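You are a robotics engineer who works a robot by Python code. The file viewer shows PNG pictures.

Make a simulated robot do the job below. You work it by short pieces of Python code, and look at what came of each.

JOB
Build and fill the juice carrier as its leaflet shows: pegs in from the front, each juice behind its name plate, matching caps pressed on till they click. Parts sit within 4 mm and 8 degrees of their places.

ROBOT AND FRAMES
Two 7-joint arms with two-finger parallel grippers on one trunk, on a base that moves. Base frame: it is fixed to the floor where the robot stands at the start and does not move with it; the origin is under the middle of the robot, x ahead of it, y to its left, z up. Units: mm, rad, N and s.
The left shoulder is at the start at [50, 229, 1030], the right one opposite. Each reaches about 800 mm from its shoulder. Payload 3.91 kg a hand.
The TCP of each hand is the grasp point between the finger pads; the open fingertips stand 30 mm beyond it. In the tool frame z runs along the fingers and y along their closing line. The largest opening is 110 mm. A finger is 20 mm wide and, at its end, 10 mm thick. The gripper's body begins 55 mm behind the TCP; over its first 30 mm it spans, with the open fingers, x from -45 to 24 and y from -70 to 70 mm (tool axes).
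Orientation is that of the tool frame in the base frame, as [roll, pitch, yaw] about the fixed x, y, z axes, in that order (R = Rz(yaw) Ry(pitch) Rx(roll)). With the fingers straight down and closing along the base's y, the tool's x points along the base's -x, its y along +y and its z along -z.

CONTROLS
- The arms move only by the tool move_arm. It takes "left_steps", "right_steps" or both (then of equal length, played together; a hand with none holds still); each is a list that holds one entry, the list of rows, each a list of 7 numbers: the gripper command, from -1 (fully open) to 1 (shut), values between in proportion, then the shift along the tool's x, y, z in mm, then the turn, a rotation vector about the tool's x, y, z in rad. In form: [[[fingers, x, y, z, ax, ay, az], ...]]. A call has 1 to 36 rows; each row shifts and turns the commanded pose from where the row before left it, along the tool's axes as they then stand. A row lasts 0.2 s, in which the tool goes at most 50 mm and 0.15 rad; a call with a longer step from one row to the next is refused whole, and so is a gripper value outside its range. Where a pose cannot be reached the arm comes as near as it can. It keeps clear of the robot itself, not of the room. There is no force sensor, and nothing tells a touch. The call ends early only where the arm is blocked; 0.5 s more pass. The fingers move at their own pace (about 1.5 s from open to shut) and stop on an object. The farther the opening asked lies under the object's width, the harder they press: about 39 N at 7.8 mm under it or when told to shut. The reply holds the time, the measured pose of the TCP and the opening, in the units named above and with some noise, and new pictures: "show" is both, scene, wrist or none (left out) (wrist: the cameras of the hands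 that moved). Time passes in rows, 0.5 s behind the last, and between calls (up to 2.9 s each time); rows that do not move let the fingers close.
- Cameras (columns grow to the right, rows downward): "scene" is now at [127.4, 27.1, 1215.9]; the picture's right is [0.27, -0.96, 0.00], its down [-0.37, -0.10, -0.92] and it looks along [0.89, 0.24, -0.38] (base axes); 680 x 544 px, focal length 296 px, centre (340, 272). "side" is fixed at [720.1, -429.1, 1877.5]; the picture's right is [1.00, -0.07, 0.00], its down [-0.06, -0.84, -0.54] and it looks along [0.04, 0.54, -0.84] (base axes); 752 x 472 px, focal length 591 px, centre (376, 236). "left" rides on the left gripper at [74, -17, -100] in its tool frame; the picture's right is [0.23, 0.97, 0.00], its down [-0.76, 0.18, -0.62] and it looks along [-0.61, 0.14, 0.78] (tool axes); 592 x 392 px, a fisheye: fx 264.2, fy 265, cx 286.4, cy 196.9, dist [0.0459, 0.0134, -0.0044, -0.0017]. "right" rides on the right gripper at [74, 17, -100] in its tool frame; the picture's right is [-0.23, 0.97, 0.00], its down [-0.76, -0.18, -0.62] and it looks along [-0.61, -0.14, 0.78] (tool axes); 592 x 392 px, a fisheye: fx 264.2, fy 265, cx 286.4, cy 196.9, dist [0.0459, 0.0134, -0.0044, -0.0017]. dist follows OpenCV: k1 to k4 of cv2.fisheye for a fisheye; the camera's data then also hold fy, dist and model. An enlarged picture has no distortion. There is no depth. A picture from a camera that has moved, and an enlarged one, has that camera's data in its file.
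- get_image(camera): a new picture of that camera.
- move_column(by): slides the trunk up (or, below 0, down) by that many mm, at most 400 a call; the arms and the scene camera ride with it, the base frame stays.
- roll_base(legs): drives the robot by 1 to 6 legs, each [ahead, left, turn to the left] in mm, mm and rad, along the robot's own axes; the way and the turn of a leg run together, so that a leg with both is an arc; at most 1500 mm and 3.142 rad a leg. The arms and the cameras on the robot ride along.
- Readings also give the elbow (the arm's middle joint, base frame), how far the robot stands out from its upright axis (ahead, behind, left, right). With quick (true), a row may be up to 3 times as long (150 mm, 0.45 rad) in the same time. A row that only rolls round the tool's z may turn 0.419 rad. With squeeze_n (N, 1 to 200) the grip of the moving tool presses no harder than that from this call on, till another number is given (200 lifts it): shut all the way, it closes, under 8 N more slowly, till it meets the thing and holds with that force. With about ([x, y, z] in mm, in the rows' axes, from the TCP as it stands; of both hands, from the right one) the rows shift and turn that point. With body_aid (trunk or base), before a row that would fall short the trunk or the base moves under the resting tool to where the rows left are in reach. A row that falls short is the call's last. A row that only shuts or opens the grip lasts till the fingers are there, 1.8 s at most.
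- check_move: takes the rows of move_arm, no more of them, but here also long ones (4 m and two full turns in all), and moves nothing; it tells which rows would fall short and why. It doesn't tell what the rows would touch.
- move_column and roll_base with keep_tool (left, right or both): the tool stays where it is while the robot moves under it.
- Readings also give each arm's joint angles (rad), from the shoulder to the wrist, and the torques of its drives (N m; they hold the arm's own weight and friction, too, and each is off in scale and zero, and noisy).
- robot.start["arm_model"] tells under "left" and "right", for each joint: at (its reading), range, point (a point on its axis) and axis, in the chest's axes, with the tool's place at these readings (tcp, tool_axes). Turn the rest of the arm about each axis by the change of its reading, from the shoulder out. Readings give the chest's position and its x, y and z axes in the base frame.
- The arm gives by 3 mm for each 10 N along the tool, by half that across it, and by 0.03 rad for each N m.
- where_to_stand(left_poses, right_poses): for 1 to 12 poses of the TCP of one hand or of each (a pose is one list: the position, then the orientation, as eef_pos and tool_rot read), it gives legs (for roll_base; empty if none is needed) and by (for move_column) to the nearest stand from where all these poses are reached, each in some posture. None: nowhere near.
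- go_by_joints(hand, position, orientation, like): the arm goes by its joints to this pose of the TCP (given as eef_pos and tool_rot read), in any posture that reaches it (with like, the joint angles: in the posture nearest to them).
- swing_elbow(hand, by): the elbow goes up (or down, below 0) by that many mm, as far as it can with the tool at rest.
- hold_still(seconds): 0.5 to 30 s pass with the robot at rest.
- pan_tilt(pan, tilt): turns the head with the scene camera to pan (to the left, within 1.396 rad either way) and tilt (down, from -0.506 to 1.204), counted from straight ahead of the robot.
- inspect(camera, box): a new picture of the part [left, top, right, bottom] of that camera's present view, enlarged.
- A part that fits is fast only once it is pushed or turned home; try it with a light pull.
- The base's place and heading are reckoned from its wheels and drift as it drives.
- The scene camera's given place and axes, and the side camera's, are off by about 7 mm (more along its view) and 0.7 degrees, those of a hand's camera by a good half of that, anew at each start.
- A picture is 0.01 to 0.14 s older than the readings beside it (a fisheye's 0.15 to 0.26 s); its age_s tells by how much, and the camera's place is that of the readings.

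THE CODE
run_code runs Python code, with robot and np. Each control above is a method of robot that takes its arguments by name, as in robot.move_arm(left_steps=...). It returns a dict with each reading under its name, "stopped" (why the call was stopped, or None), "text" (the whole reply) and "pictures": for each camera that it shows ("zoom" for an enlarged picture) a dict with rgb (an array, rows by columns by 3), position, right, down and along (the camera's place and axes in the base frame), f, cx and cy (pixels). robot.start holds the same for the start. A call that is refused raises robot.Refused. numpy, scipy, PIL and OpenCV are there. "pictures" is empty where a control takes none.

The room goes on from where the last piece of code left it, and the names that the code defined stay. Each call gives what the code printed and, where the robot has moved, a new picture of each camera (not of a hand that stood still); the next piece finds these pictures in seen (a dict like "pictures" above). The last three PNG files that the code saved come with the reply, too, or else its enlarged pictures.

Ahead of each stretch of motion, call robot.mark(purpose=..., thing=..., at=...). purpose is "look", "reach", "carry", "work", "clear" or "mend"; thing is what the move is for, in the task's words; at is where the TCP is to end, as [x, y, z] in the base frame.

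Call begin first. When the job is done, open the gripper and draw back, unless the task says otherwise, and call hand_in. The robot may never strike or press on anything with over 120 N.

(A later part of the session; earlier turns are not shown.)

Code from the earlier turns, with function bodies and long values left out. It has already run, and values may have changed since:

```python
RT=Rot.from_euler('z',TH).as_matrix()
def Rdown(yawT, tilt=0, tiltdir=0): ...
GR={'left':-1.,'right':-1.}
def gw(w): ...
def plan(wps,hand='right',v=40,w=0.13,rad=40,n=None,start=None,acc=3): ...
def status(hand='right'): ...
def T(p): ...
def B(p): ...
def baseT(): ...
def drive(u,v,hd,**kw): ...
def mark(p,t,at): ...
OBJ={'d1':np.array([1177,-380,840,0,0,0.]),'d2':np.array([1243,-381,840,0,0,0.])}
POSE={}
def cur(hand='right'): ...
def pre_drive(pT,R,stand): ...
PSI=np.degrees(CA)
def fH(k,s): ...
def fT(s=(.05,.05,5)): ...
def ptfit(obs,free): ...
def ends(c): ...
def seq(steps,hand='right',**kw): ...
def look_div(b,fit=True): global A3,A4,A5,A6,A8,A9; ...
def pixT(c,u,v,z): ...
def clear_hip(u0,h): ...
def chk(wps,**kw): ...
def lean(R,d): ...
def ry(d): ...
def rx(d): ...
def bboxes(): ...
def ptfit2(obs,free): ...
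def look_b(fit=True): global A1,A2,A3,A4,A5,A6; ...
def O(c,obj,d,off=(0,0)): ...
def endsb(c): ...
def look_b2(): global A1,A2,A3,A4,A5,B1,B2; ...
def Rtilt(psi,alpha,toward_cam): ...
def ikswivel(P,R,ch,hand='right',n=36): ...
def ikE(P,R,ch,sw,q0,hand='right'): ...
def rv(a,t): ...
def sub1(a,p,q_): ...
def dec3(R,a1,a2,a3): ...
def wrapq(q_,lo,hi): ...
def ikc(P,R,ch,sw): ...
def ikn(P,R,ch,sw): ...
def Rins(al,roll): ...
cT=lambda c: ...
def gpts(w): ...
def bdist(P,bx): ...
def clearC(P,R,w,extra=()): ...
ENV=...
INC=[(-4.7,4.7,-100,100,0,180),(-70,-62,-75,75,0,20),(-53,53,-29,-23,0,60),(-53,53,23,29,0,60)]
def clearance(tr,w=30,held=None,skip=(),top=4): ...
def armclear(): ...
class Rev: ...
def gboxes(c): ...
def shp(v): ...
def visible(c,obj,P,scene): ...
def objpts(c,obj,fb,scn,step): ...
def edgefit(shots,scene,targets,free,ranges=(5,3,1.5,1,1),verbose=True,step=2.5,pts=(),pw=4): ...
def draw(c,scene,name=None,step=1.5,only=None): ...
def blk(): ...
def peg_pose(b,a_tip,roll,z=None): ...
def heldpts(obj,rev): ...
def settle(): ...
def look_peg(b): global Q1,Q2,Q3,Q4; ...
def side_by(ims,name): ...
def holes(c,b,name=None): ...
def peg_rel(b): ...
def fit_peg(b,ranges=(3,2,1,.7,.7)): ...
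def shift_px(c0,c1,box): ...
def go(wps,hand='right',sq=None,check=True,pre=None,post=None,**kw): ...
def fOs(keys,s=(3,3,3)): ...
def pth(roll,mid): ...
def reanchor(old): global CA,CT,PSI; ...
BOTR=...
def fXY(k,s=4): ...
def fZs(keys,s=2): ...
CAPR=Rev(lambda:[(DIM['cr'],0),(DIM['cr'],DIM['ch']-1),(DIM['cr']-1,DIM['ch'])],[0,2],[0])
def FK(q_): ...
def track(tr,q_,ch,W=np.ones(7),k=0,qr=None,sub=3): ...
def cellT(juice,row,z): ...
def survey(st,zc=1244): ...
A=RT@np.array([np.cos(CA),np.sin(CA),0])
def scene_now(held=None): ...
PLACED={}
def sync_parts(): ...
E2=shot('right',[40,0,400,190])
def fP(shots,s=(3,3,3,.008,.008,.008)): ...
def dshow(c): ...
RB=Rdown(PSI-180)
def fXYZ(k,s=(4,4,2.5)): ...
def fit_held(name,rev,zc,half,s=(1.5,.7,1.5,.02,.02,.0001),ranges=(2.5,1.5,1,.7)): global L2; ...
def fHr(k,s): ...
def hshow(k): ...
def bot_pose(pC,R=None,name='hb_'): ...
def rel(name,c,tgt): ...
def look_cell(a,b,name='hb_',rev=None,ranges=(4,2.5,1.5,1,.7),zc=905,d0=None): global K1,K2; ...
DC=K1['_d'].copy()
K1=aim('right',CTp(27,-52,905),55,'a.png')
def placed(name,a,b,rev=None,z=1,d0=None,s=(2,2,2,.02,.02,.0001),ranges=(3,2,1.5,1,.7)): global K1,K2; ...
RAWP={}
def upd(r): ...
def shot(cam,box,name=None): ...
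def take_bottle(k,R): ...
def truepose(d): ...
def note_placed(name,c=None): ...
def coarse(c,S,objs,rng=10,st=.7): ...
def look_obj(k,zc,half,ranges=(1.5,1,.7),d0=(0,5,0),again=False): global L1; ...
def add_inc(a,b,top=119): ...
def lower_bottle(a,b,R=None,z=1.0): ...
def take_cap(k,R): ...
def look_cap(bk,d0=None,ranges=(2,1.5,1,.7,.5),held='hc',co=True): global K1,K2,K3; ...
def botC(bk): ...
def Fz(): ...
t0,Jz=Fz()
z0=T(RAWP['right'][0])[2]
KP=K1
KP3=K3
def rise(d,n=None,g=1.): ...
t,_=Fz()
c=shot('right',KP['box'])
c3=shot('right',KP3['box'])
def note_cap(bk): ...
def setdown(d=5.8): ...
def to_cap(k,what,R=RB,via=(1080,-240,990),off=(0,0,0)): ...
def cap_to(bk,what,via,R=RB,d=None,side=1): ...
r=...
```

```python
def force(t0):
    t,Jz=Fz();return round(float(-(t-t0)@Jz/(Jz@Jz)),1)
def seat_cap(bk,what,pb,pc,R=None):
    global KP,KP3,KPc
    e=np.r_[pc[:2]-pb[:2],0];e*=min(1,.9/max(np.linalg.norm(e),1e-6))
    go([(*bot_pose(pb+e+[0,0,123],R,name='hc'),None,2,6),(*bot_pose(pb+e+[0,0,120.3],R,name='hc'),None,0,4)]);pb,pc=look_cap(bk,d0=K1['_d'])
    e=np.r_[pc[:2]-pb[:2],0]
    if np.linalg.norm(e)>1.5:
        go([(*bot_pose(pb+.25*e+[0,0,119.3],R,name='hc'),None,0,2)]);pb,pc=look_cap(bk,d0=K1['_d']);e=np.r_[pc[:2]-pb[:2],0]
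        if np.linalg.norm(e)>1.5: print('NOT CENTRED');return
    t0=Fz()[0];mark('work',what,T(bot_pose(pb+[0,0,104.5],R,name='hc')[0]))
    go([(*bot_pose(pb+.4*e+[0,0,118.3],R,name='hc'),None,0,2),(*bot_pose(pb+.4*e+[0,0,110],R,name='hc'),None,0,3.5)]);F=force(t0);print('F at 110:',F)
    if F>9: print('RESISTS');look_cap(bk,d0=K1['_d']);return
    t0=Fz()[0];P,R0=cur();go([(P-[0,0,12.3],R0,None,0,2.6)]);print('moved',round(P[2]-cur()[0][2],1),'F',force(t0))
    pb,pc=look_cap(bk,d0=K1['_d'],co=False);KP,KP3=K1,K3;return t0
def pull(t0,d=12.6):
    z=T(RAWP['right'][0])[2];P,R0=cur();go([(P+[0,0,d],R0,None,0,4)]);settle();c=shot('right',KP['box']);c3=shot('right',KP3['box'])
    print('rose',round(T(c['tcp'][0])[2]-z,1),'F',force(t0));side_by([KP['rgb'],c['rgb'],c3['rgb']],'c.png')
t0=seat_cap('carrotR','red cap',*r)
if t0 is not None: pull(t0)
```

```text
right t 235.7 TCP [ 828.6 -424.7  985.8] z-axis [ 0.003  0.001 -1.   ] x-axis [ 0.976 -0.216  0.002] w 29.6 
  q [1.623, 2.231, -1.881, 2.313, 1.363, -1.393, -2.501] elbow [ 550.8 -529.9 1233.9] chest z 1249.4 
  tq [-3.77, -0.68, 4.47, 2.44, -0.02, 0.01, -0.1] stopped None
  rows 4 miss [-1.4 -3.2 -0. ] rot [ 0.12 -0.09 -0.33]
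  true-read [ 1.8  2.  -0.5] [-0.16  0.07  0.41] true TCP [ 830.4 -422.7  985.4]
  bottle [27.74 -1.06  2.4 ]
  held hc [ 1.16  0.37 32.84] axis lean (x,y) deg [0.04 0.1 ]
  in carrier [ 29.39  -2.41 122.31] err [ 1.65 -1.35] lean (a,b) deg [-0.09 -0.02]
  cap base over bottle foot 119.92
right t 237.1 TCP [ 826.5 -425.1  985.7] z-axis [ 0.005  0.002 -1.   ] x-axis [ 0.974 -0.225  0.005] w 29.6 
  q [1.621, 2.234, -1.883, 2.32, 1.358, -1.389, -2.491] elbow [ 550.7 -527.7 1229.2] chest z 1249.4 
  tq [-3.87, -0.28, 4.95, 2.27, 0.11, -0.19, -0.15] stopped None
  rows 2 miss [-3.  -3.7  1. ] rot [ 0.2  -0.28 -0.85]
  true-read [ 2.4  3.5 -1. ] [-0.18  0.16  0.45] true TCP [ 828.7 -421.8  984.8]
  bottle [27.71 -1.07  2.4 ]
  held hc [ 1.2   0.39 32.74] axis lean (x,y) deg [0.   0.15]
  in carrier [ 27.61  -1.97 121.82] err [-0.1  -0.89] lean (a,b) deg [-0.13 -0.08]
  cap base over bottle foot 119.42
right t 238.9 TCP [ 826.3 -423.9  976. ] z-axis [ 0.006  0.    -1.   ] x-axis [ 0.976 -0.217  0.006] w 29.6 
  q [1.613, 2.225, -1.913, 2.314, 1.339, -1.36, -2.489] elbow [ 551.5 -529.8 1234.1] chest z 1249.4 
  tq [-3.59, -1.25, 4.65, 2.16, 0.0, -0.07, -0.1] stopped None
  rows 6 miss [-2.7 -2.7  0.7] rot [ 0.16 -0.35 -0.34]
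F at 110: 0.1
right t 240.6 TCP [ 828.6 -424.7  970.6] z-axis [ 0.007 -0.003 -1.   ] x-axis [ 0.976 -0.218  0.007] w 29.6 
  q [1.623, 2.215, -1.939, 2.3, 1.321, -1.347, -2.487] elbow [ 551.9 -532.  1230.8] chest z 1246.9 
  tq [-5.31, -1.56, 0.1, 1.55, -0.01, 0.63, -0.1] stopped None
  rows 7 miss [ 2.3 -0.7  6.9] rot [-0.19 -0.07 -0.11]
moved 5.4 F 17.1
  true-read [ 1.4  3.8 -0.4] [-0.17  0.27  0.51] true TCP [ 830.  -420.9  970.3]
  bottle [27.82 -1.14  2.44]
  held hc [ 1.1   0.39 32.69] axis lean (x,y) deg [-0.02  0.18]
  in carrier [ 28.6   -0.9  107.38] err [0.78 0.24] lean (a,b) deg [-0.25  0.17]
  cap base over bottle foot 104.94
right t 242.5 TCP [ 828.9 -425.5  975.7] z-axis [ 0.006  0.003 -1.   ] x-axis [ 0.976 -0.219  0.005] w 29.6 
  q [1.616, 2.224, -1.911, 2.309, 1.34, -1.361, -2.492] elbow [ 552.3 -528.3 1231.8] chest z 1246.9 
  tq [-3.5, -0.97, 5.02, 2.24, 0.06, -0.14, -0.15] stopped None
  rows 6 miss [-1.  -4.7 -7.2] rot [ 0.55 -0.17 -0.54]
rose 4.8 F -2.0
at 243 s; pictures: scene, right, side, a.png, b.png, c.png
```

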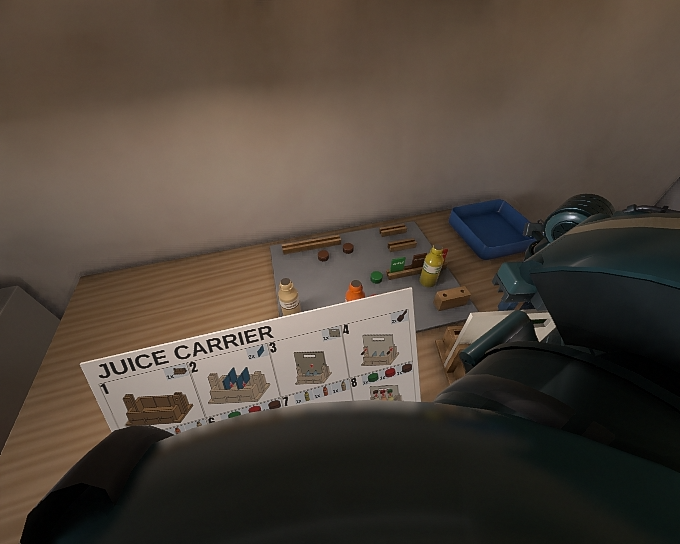

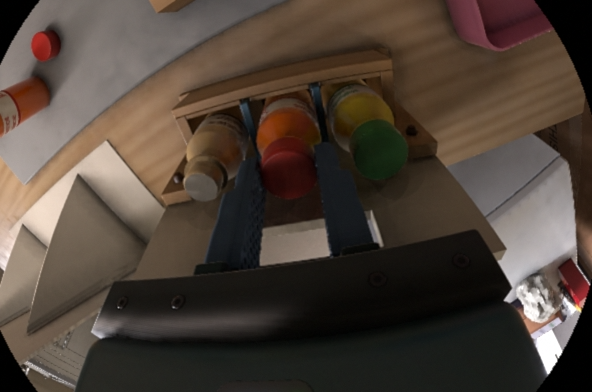

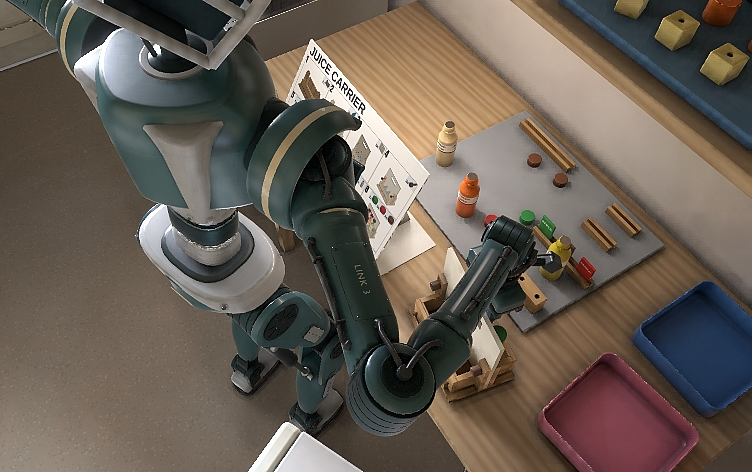

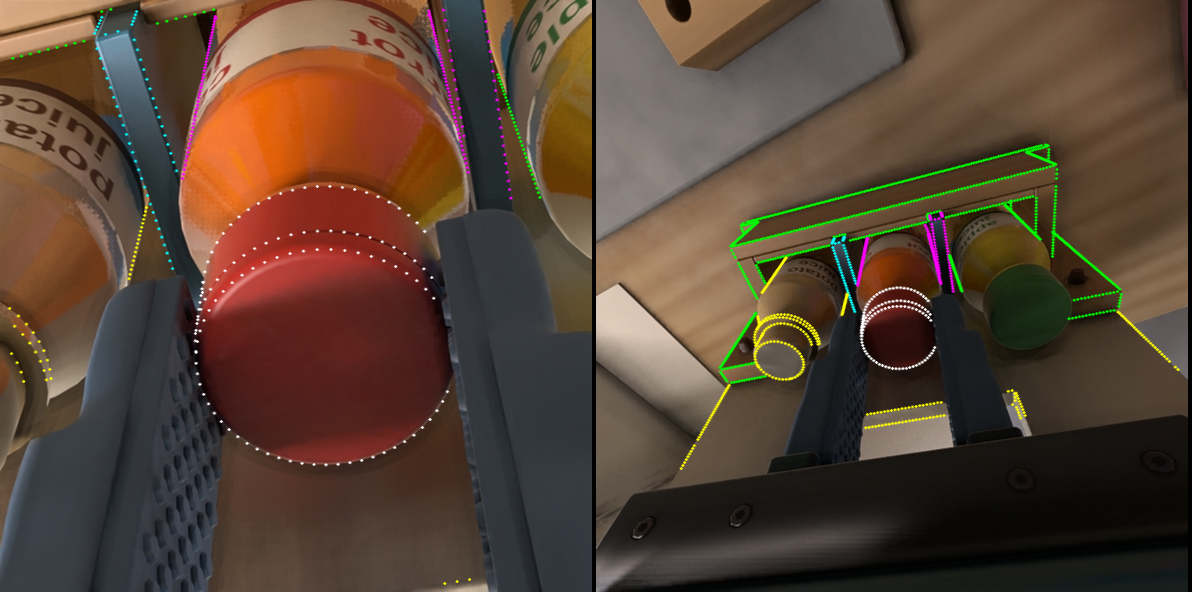

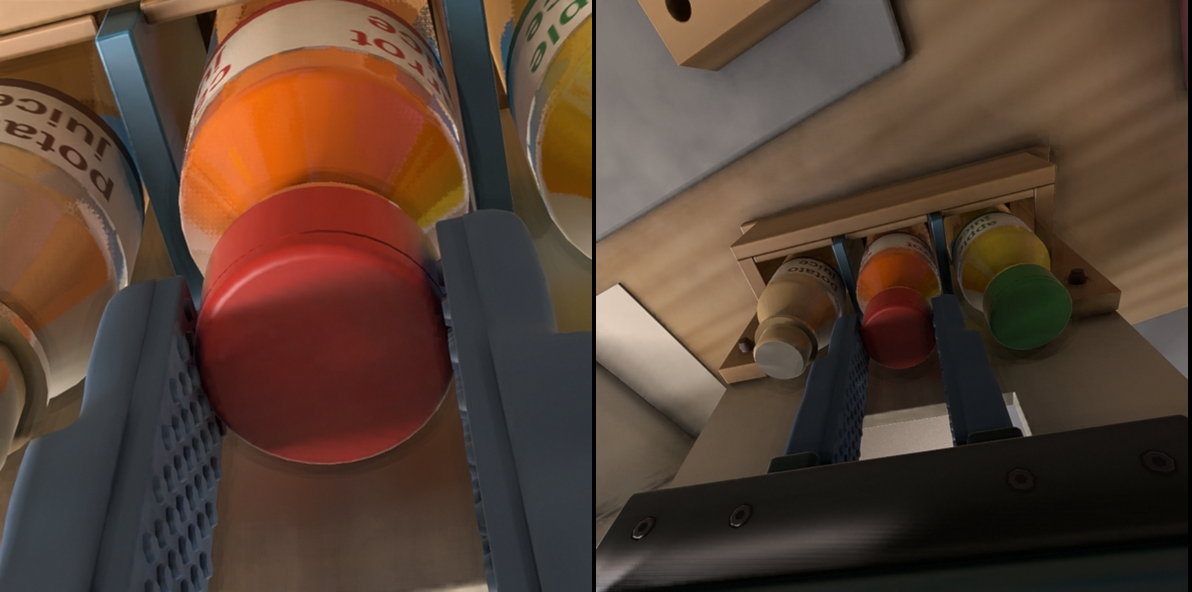

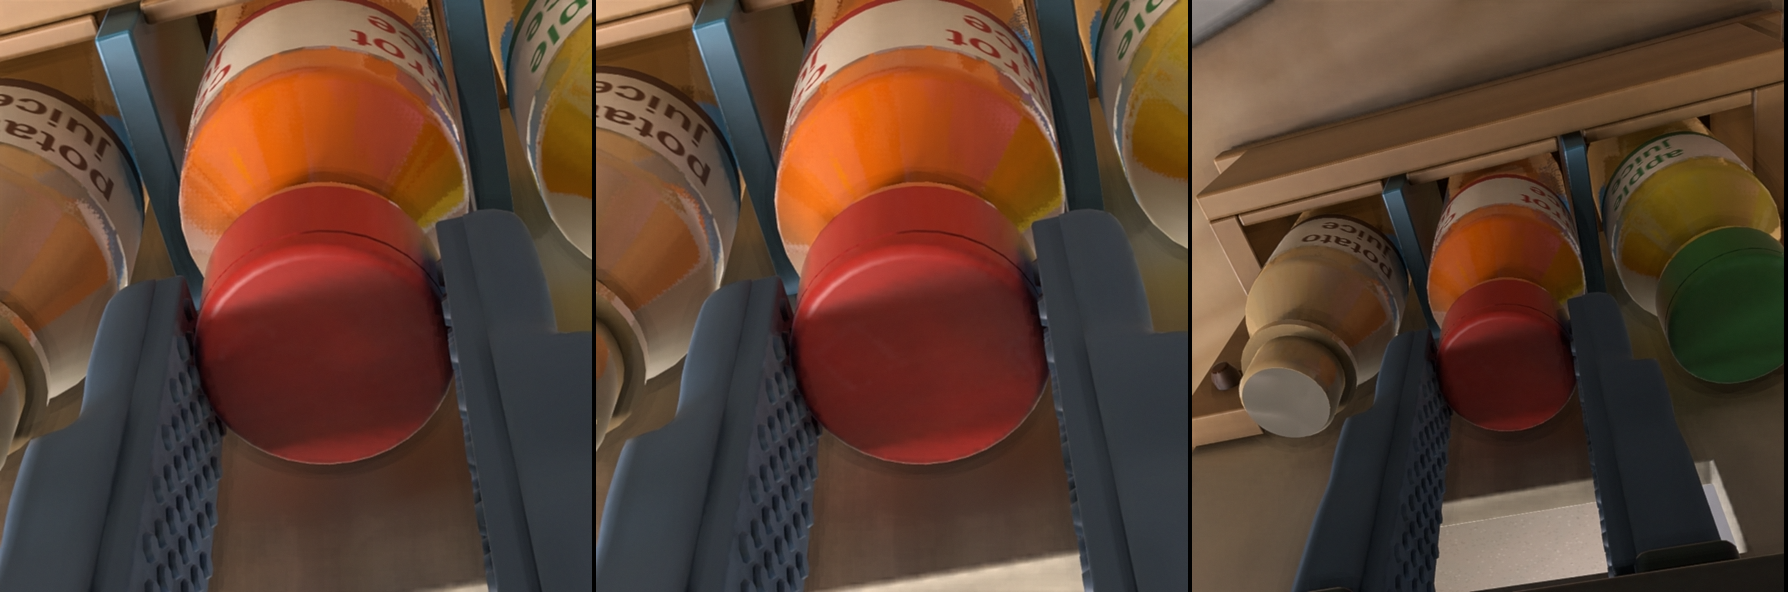

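```python
note_cap('carrotR');mark('clear','red cap',cellT('carrot','rear',1000));setdown(5.6);cur();truepose((2,3,-.7))
RB2=Rtilt(PSI-180,2.5,1)
to_cap('brown1','brown cap',R=RB2,via=(1100,-235,995),off=(4,-5,0))
```

```text
clear 16 [(('tip+', 'carrier'), 21, 0), (('tip-', 'carrier'), 23, 0), (('fing+', 'carrier'), 27, 0)]
right t 248.0 TCP [1201.4 -157.6  892. ] z-axis [ 0.035 -0.011 -0.999] x-axis [ 0.976 -0.213  0.037] w 48.9 
  q [1.356, 0.515, -1.782, 0.703, 1.665, -1.199, -2.414] elbow [ 938.6 -273.7 1180.3] chest z 1245.3 
  tq [13.83, 1.19, 3.44, 0.44, -0.12, 0.06, -0.03] stopped None
  rows 18 miss [-4.  -1.5  1.6] rot [-0.07  0.43 -0.14]
  forearm [('leaflet5', 90), ('wall', 102)]  upper [('leaflet5', 61), ('leaflet4', 101)]
   [('right', 'brown1', 217, 0.16)]
  true-read [-1.7  8.7  0.5] [ 0. -0.  0.] true TCP [1199.5 -149.3  892.4]
brown1 in tool [ 2.2  1.3 60. ]
at 248 s; pictures: scene, right, side, a.png
```

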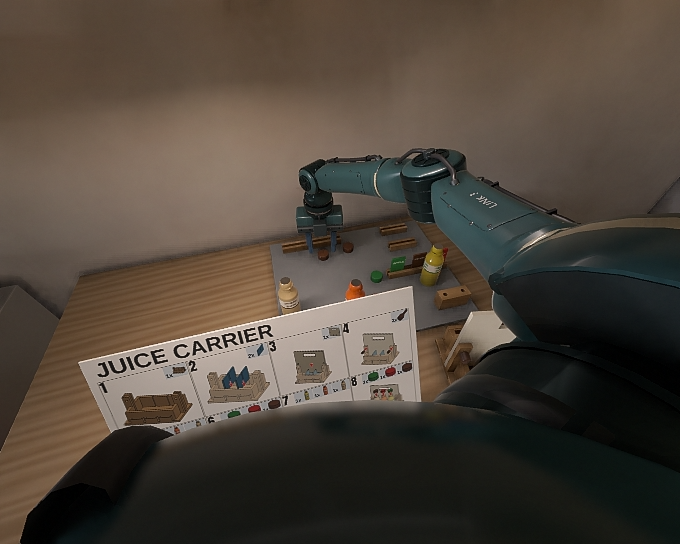

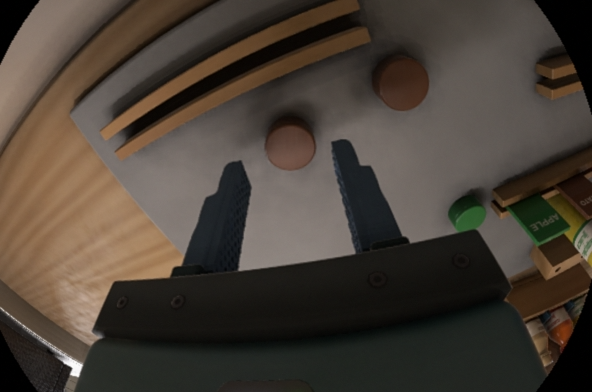

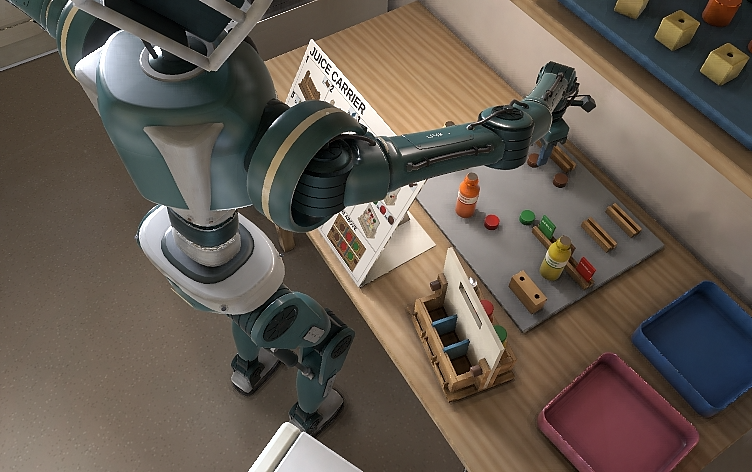

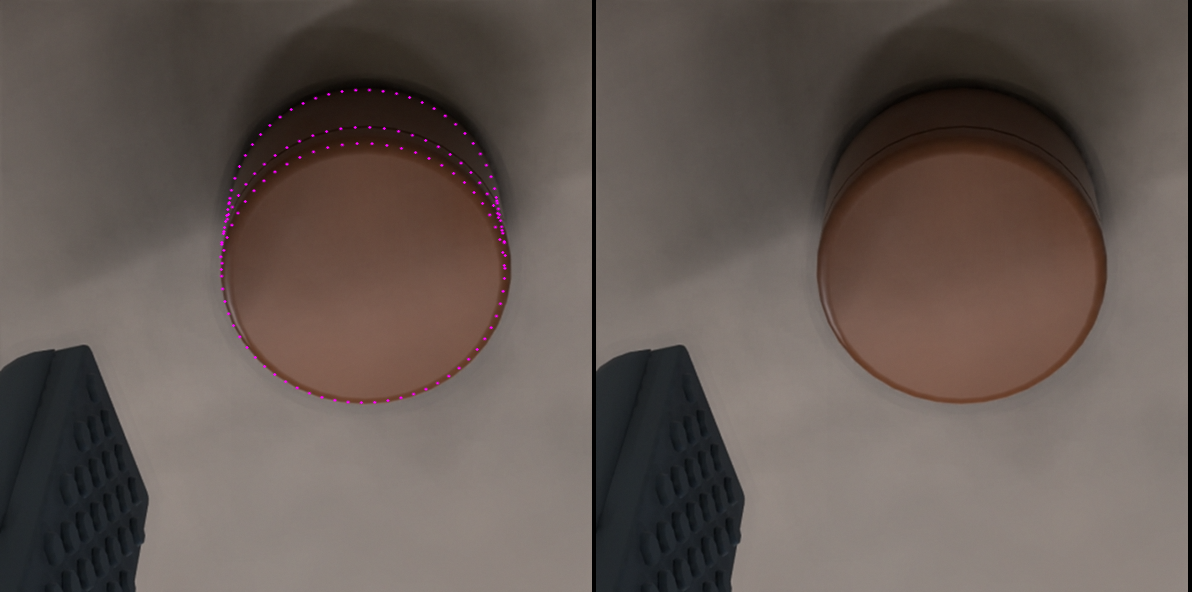

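```python
OBJ['brown1'][2]+=.5
if take_cap('brown1',RB2): armclear();r=cap_to('potatoR','brown cap',(1110,-220,1010),R=RB2,d=(1.5,5.5,0))
```

```text
right t 250.6 TCP [1204.2 -160.2  863.7] z-axis [ 0.046 -0.004 -0.999] x-axis [ 0.977 -0.206  0.046] w 30.0 
  q [1.297, 0.475, -1.759, 0.613, 1.662, -1.15, -2.471] elbow [ 935.3 -264.7 1161.6] chest z 1245.3 
  tq [13.54, 0.78, 3.04, 0.21, -0.01, -0.11, -0.1] stopped None
  rows 7 miss [ 1.7 -8.8 -2.4] rot [ 0.3  -0.18  0.28]
   [('right', 'hc', 180, 0.12)]
  held hc [ 0.34  0.1  32.6 ] axis lean (x,y) deg [ 2.55 -0.  ]
  forearm [('leaflet5', 71), ('wall', 102)]  upper [('leaflet5', 44), ('leaflet4', 83)]
  clear 15 [(('held', 'carrier'), 9, 14), (('fing+', 'carrier'), 11, 14), (('fing-', 'carrier'), 11, 14), (('tip-', 'carrier'), 13, 14)]
right t 255.0 TCP [ 839.9 -374.2  997.9] z-axis [ 0.044 -0.015 -0.999] x-axis [ 0.976 -0.214  0.046] w 30.0 
  q [1.653, 2.124, -1.88, 2.442, 1.319, -1.426, -2.267] elbow [ 581.4 -537.8 1228.7] chest z 1245.6 
  tq [-2.57, -1.04, 4.42, 2.24, 0.03, -0.07, -0.14] stopped None
  rows 17 miss [-1.1 -5.1  1.7] rot [-0.34 -0.02 -0.21]
  forearm [('board', 130), ('leaflet5', 139)]  upper [('leaflet5', 188), ('leaflet4', 202)]
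  true-read [ 1.7  3.6 -1.4] [-0.15  0.16  0.44] true TCP [ 841.4 -370.6  996.4]
  bottle [27.43 52.83  2.27]
  held hc [ 0.5   0.11 32.68] axis lean (x,y) deg [2.53 0.01]
  in carrier [ 29.87  50.86 133.61] err [ 2.44 -1.97] lean (a,b) deg [0.02 0.49]
  cap base over bottle foot 131.35
at 255 s; pictures: scene, right, side, a.png, b.png
```

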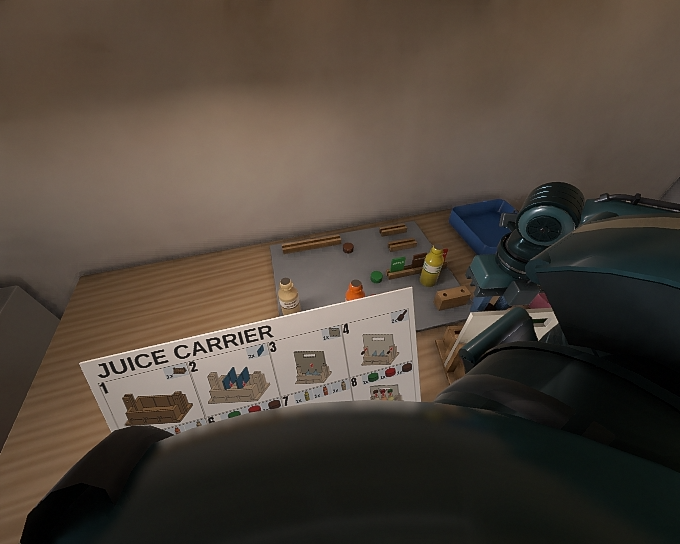

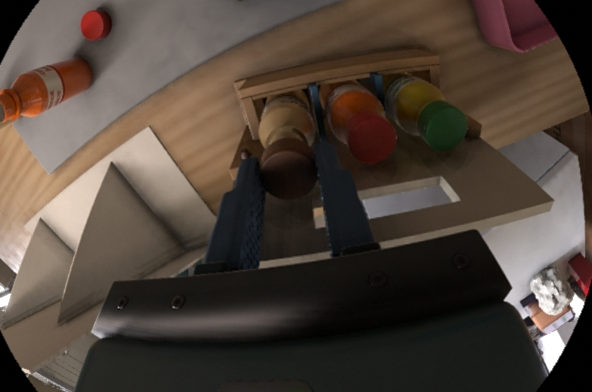

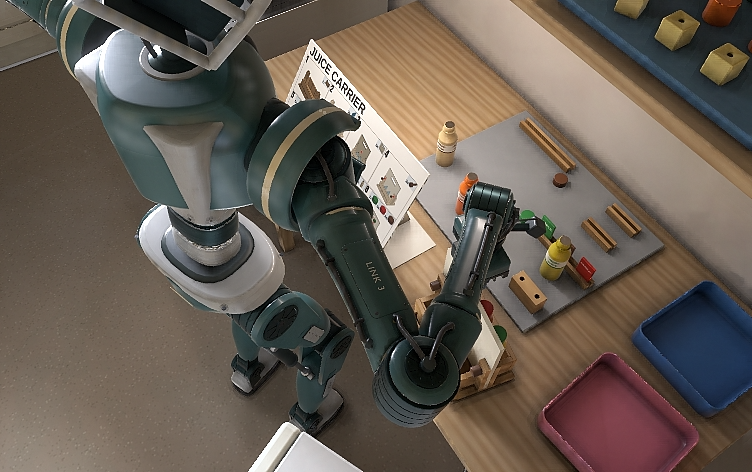

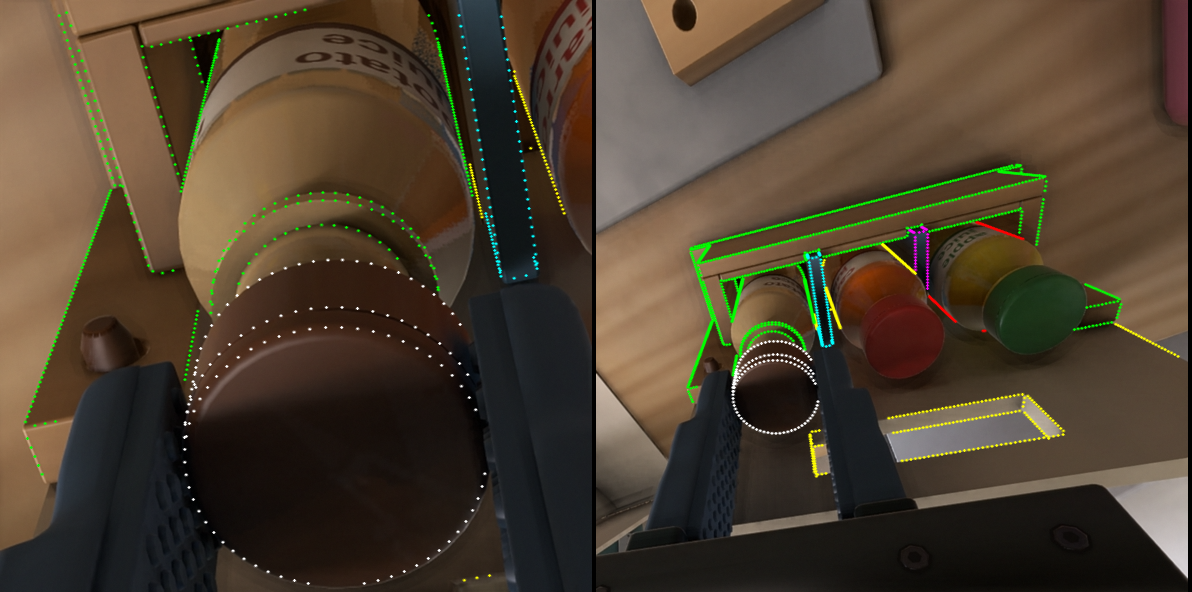

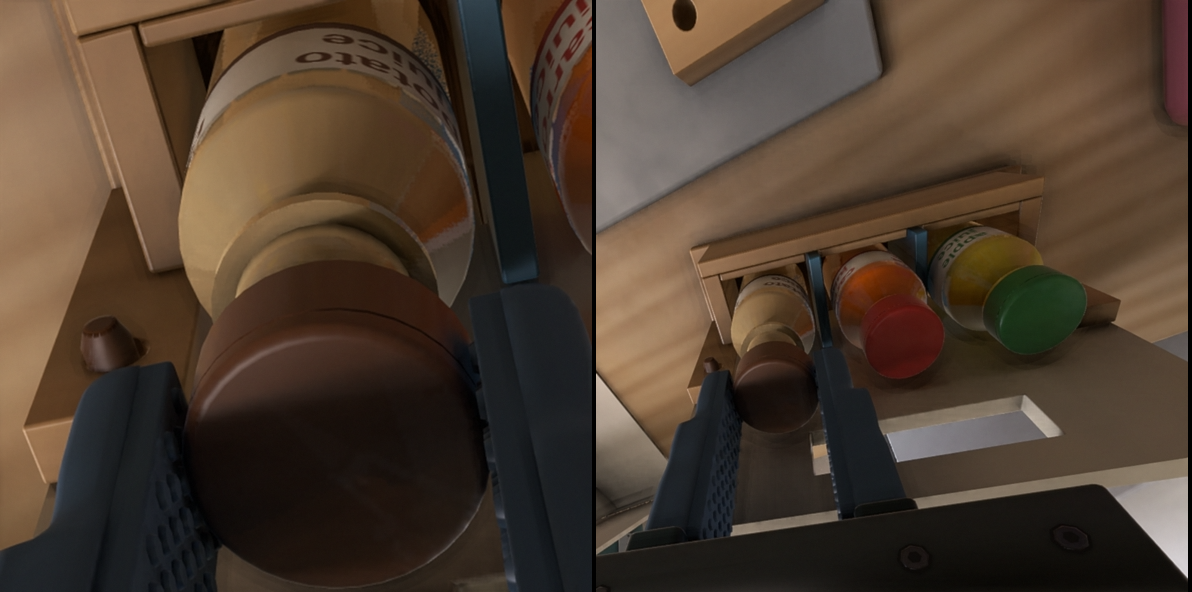

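```python
t0=seat_cap('potatoR','brown cap',*r,R=RB2)
if t0 is not None: pull(t0)
```

```text
right t 256.5 TCP [ 837.5 -371.7  984.6] z-axis [ 0.047 -0.007 -0.999] x-axis [ 0.975 -0.215  0.047] w 30.0 
  q [1.637, 2.122, -1.92, 2.438, 1.286, -1.377, -2.262] elbow [ 581.1 -535.1 1228.3] chest z 1245.6 
  tq [-2.67, -1.47, 4.09, 2.3, -0.06, 0.03, -0.1] stopped None
  rows 4 miss [-2.4 -2.6 -0.8] rot [ 0.16 -0.22 -0.26]
  true-read [2.4 2.8 0.3] [-0.14  0.12  0.46] true TCP [ 839.8 -369.   984.9]
  bottle [27.37 52.86  2.1 ]
  held hc [ 0.55  0.1  32.61] axis lean (x,y) deg [ 2.51 -0.  ]
  in carrier [ 28.07  52.41 122.1 ] err [ 0.7  -0.45] lean (a,b) deg [-0.06 -0.02]
  cap base over bottle foot 120.0
right t 258.5 TCP [ 838.2 -372.   975.8] z-axis [ 0.048 -0.008 -0.999] x-axis [ 0.976 -0.214  0.048] w 30.0 
  q [1.623, 2.11, -1.953, 2.428, 1.258, -1.34, -2.253] elbow [ 588.1 -536.  1231.3] chest z 1245.6 
  tq [-2.51, -1.14, 4.16, 2.28, -0.11, 0.01, -0.08] stopped None
  rows 6 miss [-1.3 -3.4  0.9] rot [ 0.07 -0.28 -0.17]
F at 110: 1.5
right t 260.3 TCP [ 838.  -370.3  969.4] z-axis [ 0.047 -0.007 -0.999] x-axis [ 0.974 -0.221  0.048] w 30.0 
  q [1.632, 2.105, -1.988, 2.416, 1.239, -1.323, -2.244] elbow [ 590.2 -535.  1227.9] chest z 1244.6 
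  tq [-4.29, -0.72, 1.6, 0.48, -0.34, 0.11, -0.17] stopped None
  rows 7 miss [-0.2  1.6  5.9] rot [ 0.1   0.02 -0.42]
moved 6.4 F 12.4
  true-read [ 1.3  2.3 -1.2] [-0.12  0.15  0.42] true TCP [ 839.4 -368.2  968.1]
  bottle [27.68 52.79  2.15]
  held hc [ 0.43  0.09 32.56] axis lean (x,y) deg [2.49 0.  ]
  in carrier [ 27.44  53.14 105.38] err [-0.24  0.35] lean (a,b) deg [-0.14 -0.08]
  cap base over bottle foot 103.23
right t 262.3 TCP [ 836.6 -372.4  975.5] z-axis [ 0.046 -0.007 -0.999] x-axis [ 0.974 -0.221  0.046] w 29.9 
  q [1.627, 2.117, -1.951, 2.431, 1.26, -1.346, -2.248] elbow [ 585.3 -536.3 1230.1] chest z 1245.3 
  tq [-2.51, -1.19, 4.8, 3.18, 0.03, -0.14, -0.09] stopped None
  rows 6 miss [-2.9 -4.3 -5.1] rot [ 0.11 -0.05 -0.46]
rose 6.2 F -1.8
at 263 s; pictures: scene, right, side, a.png, b.png, c.png
```

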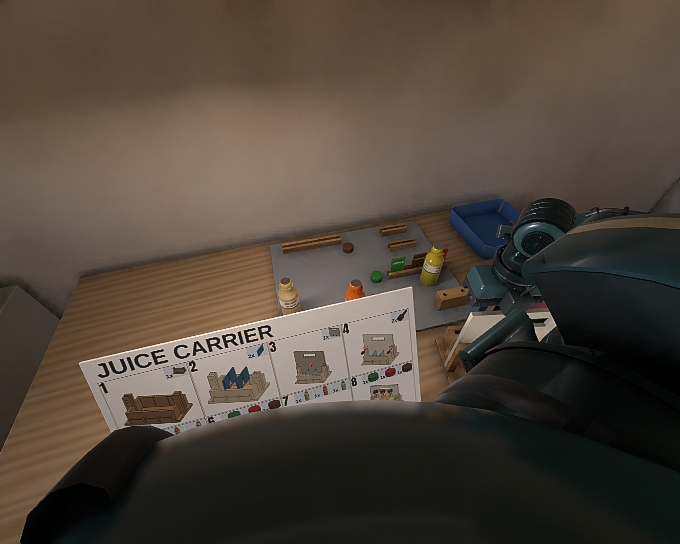

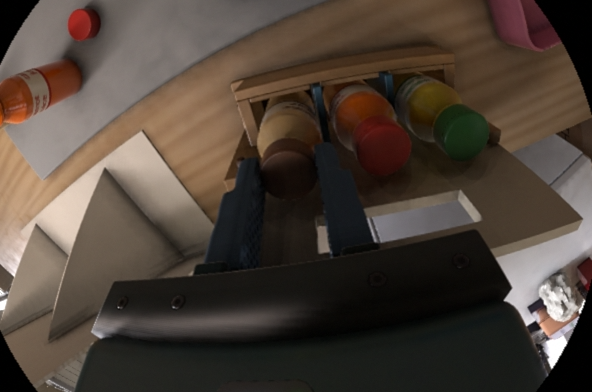

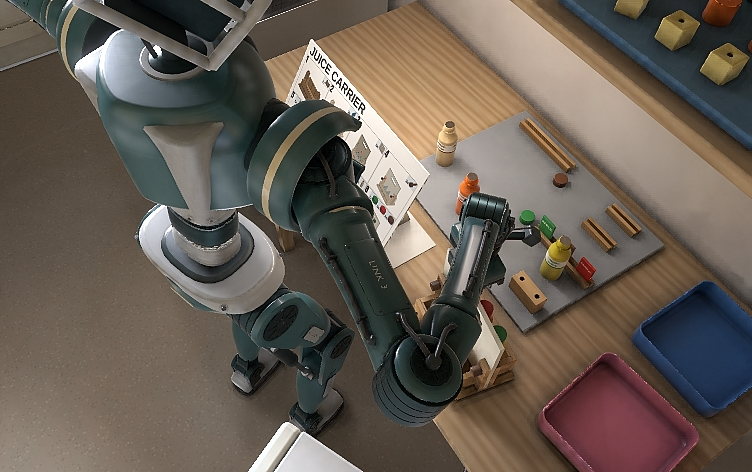

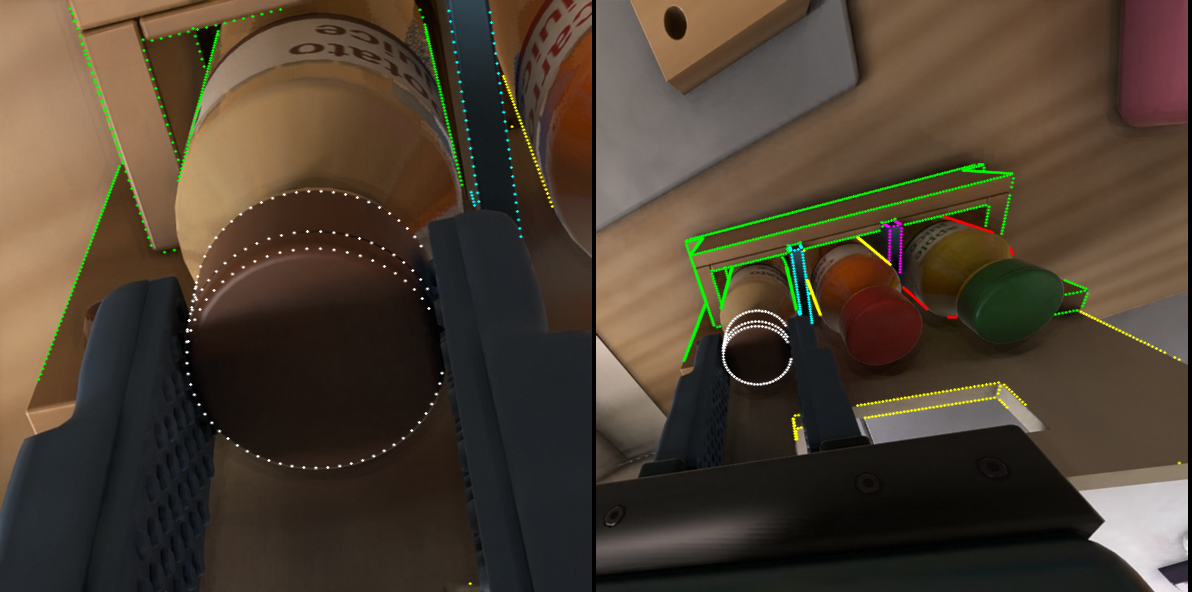

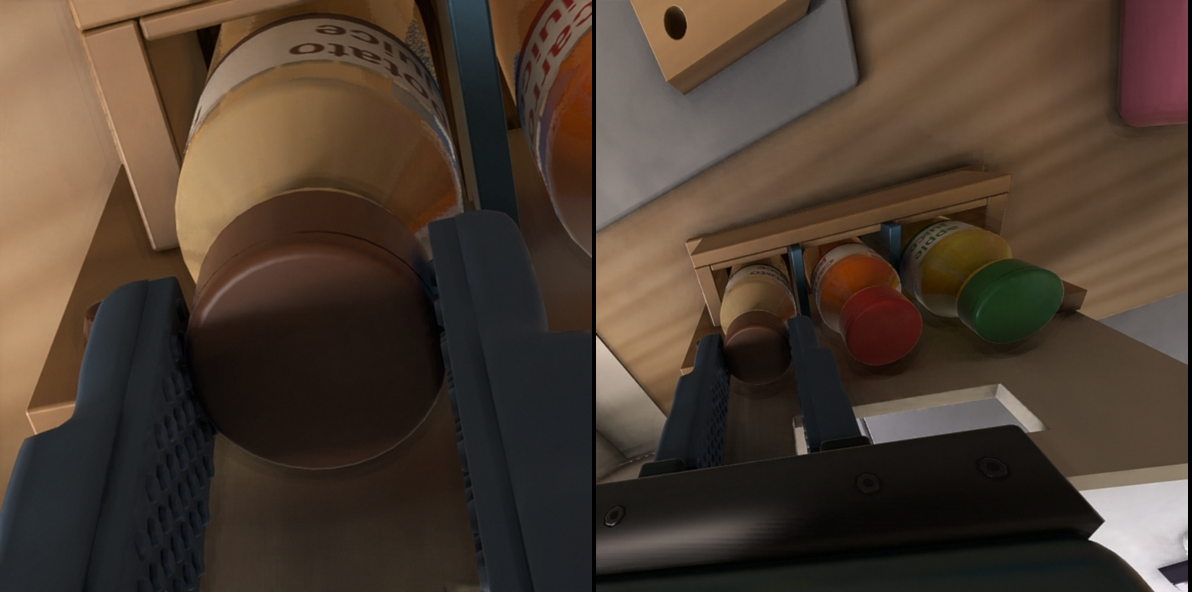

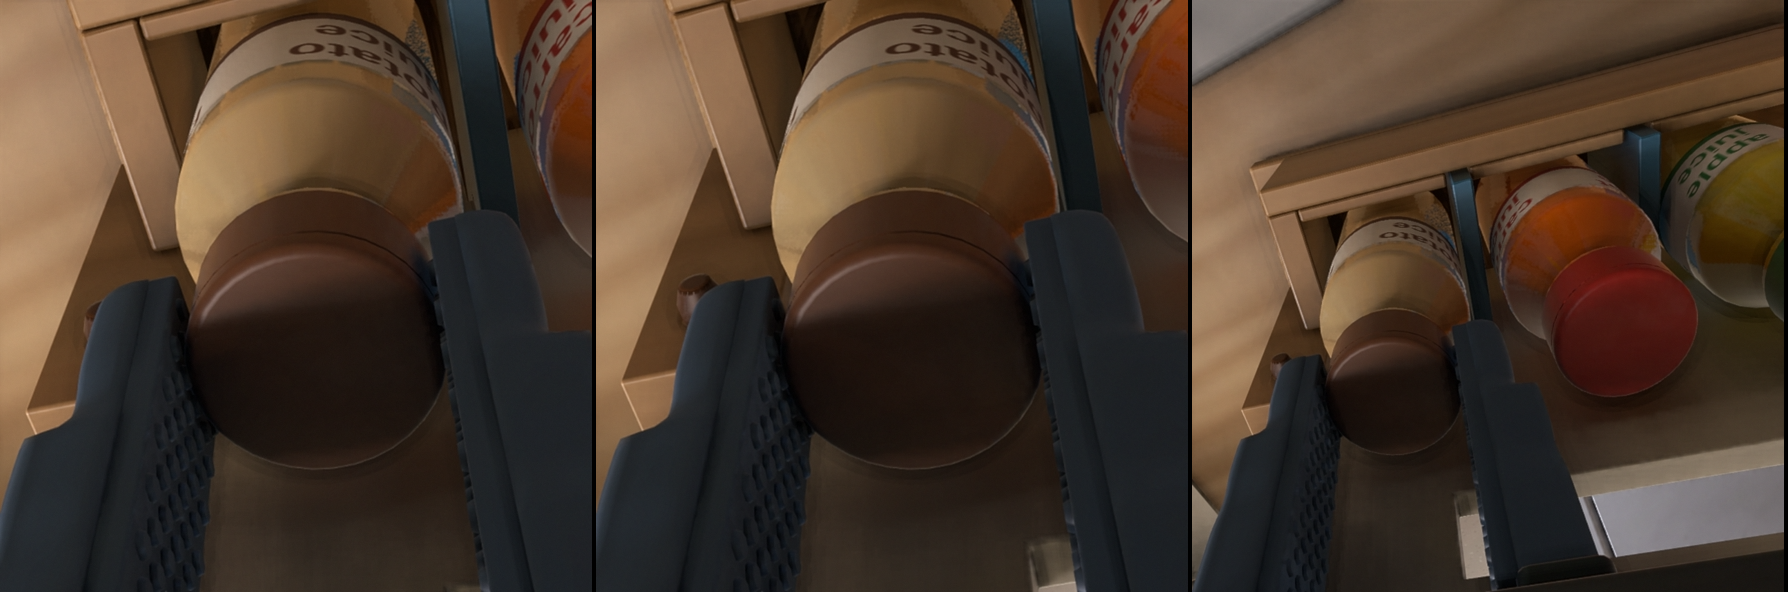

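```python
print('leaflet foot corner',pixT(E2,372,423,823),pixT(E2,204,510,823))
ENV['strut0']=(850,915,-205,200,822,860);ENV['strut1']=(850,895,-190,200,822,950);ENV['strut2']=(840,875,-190,200,822,1040)
note_cap('potatoR');mark('clear','brown cap',cellT('potato','rear',1000));setdown(6.4);cur();truepose((1.5,2.5,-.7))
(u0,v0),h0=baseT();S3=(u0,v0+78,h0);k='potato2';RS=Rdown(PSI-270)
Pp,Rpre=pre_drive(OBJ[k][:3]+[4,-6,164],RS,S3);P,R0=cur()
wps=[(P+[0,0,20],R0,None,5,14),(P+[0,0,44]+28*A,RB,gw(42),25),(B([960,-250,1025]),Rdown(PSI-228),None,60),(Pp,Rpre,None)]
m=clearance(plan(wps)[2:],42,top=4);mark('reach','potato juice bottle',OBJ[k][:3]+[0,0,137])
if m>8 and go(wps,w=.14):
    armclear();r=drive(*S3);status();armclear();look_obj(k,85,55,d0=(-3,9,0))
```

```text
leaflet foot corner [ 907.  -179.2  823. ] [890.5 205.4 823. ]
  clear 15 [(('tip-', 'carrier'), 19, 0), (('tip+', 'carrier'), 19, 0), (('tip+', 'carrot2n'), 22, 12), (('fing+', 'carrier'), 26, 0)]
right t 267.5 TCP [1031.1 -123.2  998. ] z-axis [ 0.004  0.003 -1.   ] x-axis [-0.208 -0.978 -0.004] w 42.4 
  q [1.644, 0.913, -1.854, 1.799, 1.562, -1.339, -0.164] elbow [ 905.5 -389.3 1253.8] chest z 1246.1 
  tq [9.81, -1.05, 5.74, 0.79, 0.06, -0.22, -0.08] stopped None
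  rows 16 miss [-2.   0.6  1.9] rot [ 0.17 -0.25  0.18]
  forearm [('shelf', 110), ('leaflet5', 130)]  upper [('shelf', 98), ('leaflet5', 137)]
base (array([520. ,  50.5]), np.float64(18.0)) ep 13 None
right t 268.9 TCP [1029.4  -46.6  998.3] z-axis [ 0.004  0.002 -1.   ] x-axis [-0.207 -0.978 -0.003] w 42.4 
  q [1.646, 0.913, -1.854, 1.799, 1.562, -1.34, -0.164] elbow [ 903.2 -313.4 1259.3] chest z 1245.1 
  tq [9.87, -0.45, 5.69, 1.17, 0.05, -0.02, -0.13] stopped None
  forearm [('shelf', 105), ('leaflet5', 125)]  upper [('shelf', 93), ('leaflet5', 114)]
   [('right', 'potato2', 452, 0.13)]
  true-read [-8.1  4.  -0.2] [0.01 0.02 0.  ] true TCP [1021.1  -42.   998.2]
potato2 in tool [ -3.4  -6.9 166.2]
at 269 s; pictures: scene, right, left, side, a.png
```

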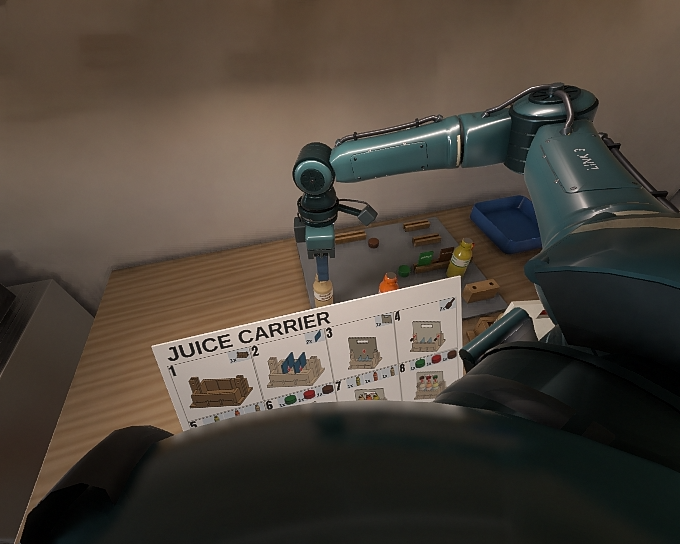

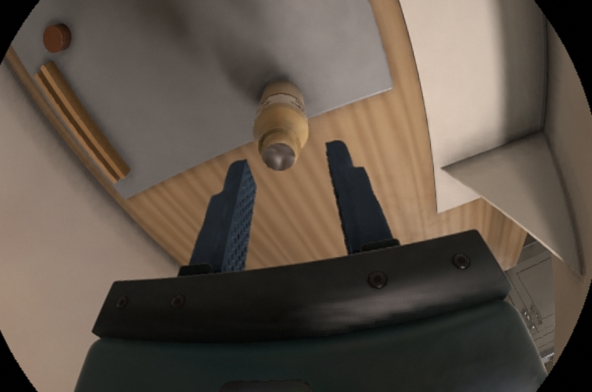

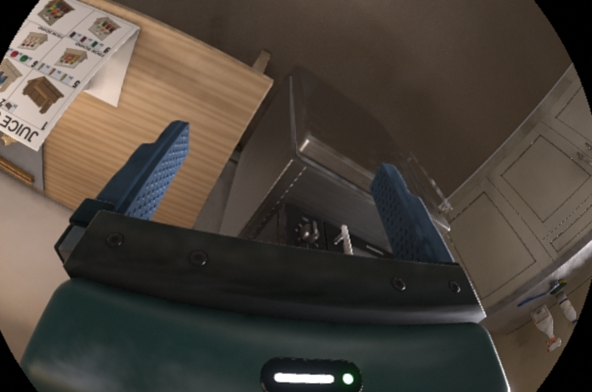

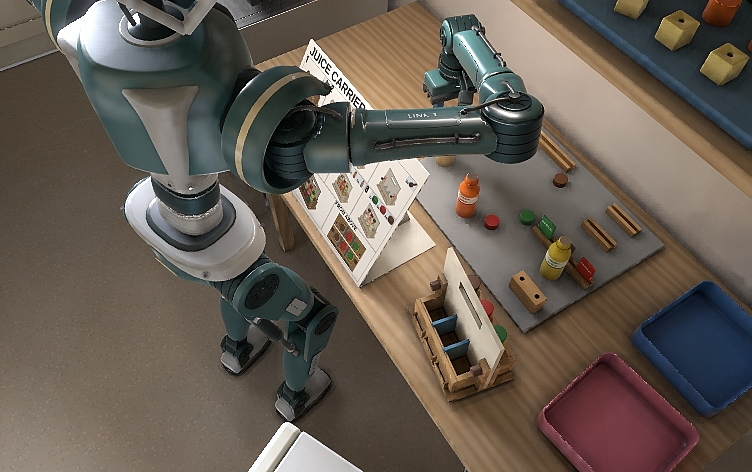

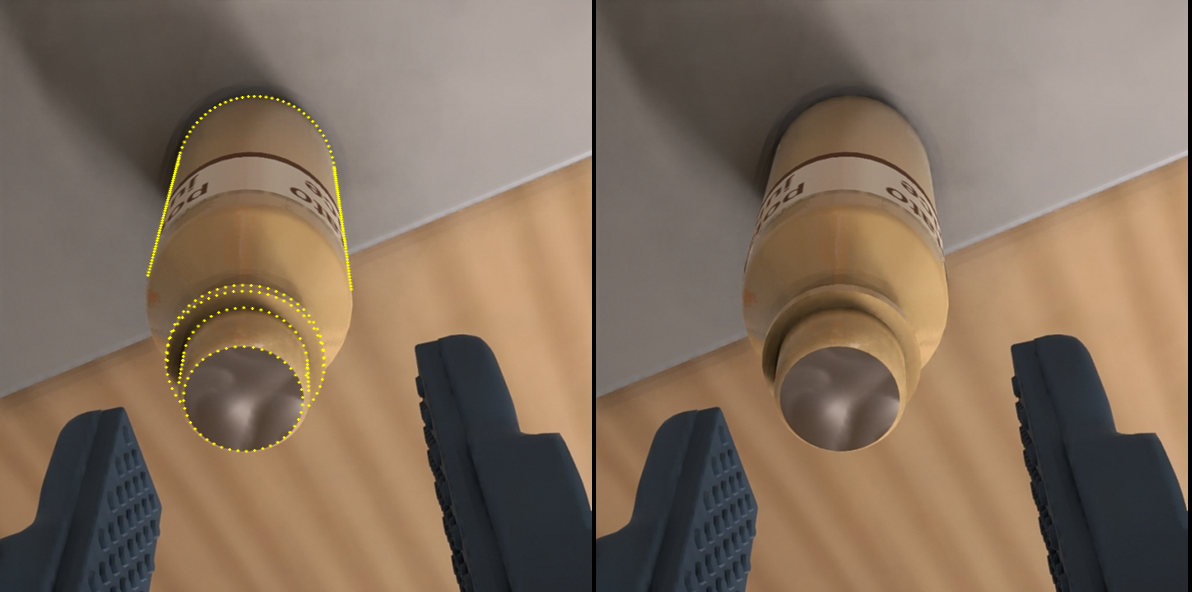

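```python
RF=Rdown(PSI-360)
INC+= [(-31,23,79,97,69,87),(-31,23,-97,-79,69,87)]
def front_path(b,mid):
    """from the mat round the board's right end; mid: table-axes waypoints with the hand's turn"""
    P,R=cur();w=[(P+[0,0,32],R,None,12,20)]+[(B(p),Rdown(PSI-ps),None,60) for p,ps in mid]
    w+=[(*bot_pose([62,-165,92],RF),None,55),(*bot_pose([-72,-165,102],RF),None,55)]
    w+=[(*bot_pose([-50,min(b-25,-60),92],RF),None,40,35)] if b>-30 else [(*bot_pose([-62,-75,90],RF),None,20,30)]
    return w+[(*bot_pose([-35,b,72],RF),None,0,28 if b>-30 else 15)]
if take_bottle(k,RS):
    cur();truepose((0,2,0));wps=front_path(52.6,[([1075,-150,1035],300),([1045,-275,1042],330),([935,-410,1050],355)])
    m=clearance(plan(wps)[2:],22,heldpts('hb_',BOTR),top=6);print(chk(wps),len(plan(wps)))
```

```text
right t 271.5 TCP [1040.5  -44.2  968.2] z-axis [ 0.003  0.001 -1.   ] x-axis [-0.208 -0.978 -0.002] w 21.2 
  q [1.583, 0.88, -1.864, 1.735, 1.529, -1.286, -0.185] elbow [ 909.4 -300.5 1243.9] chest z 1246.6 
  tq [10.47, -0.14, 5.49, 1.23, 0.0, -0.1, -0.11] stopped None
  rows 5 miss [11.4 -4.4 -0.9] rot [ 0.06 -0.16  0.13]
   [('right', 'hb_', 371, 0.08)]
  held hb_ [  0.72   1.09 136.48] axis lean (x,y) deg [-0.07 -0.45]
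  clear 29 [(('held', 'carrier'), 6, 28), (('tip+', 'carrier'), 20, 28), (('tip-', 'carrier'), 20, 28), (('held', 'apple2'), 24, 10), (('fing+', 'carrier'), 26, 28), (('fing-', 'carrier'), 26, 28)]
right hand would fall short: row 25, 26, 27, 28, 29, 30 (row 25: joint 2, 5 at its end (1 is at the shoulder); short by 37.0 mm and 0.017 rad; another posture of the arm reaches the last pose; with body_aid the robot looks for a place from which the rows are in reach) 31
at 272 s; pictures: scene, right, side, a.png
```

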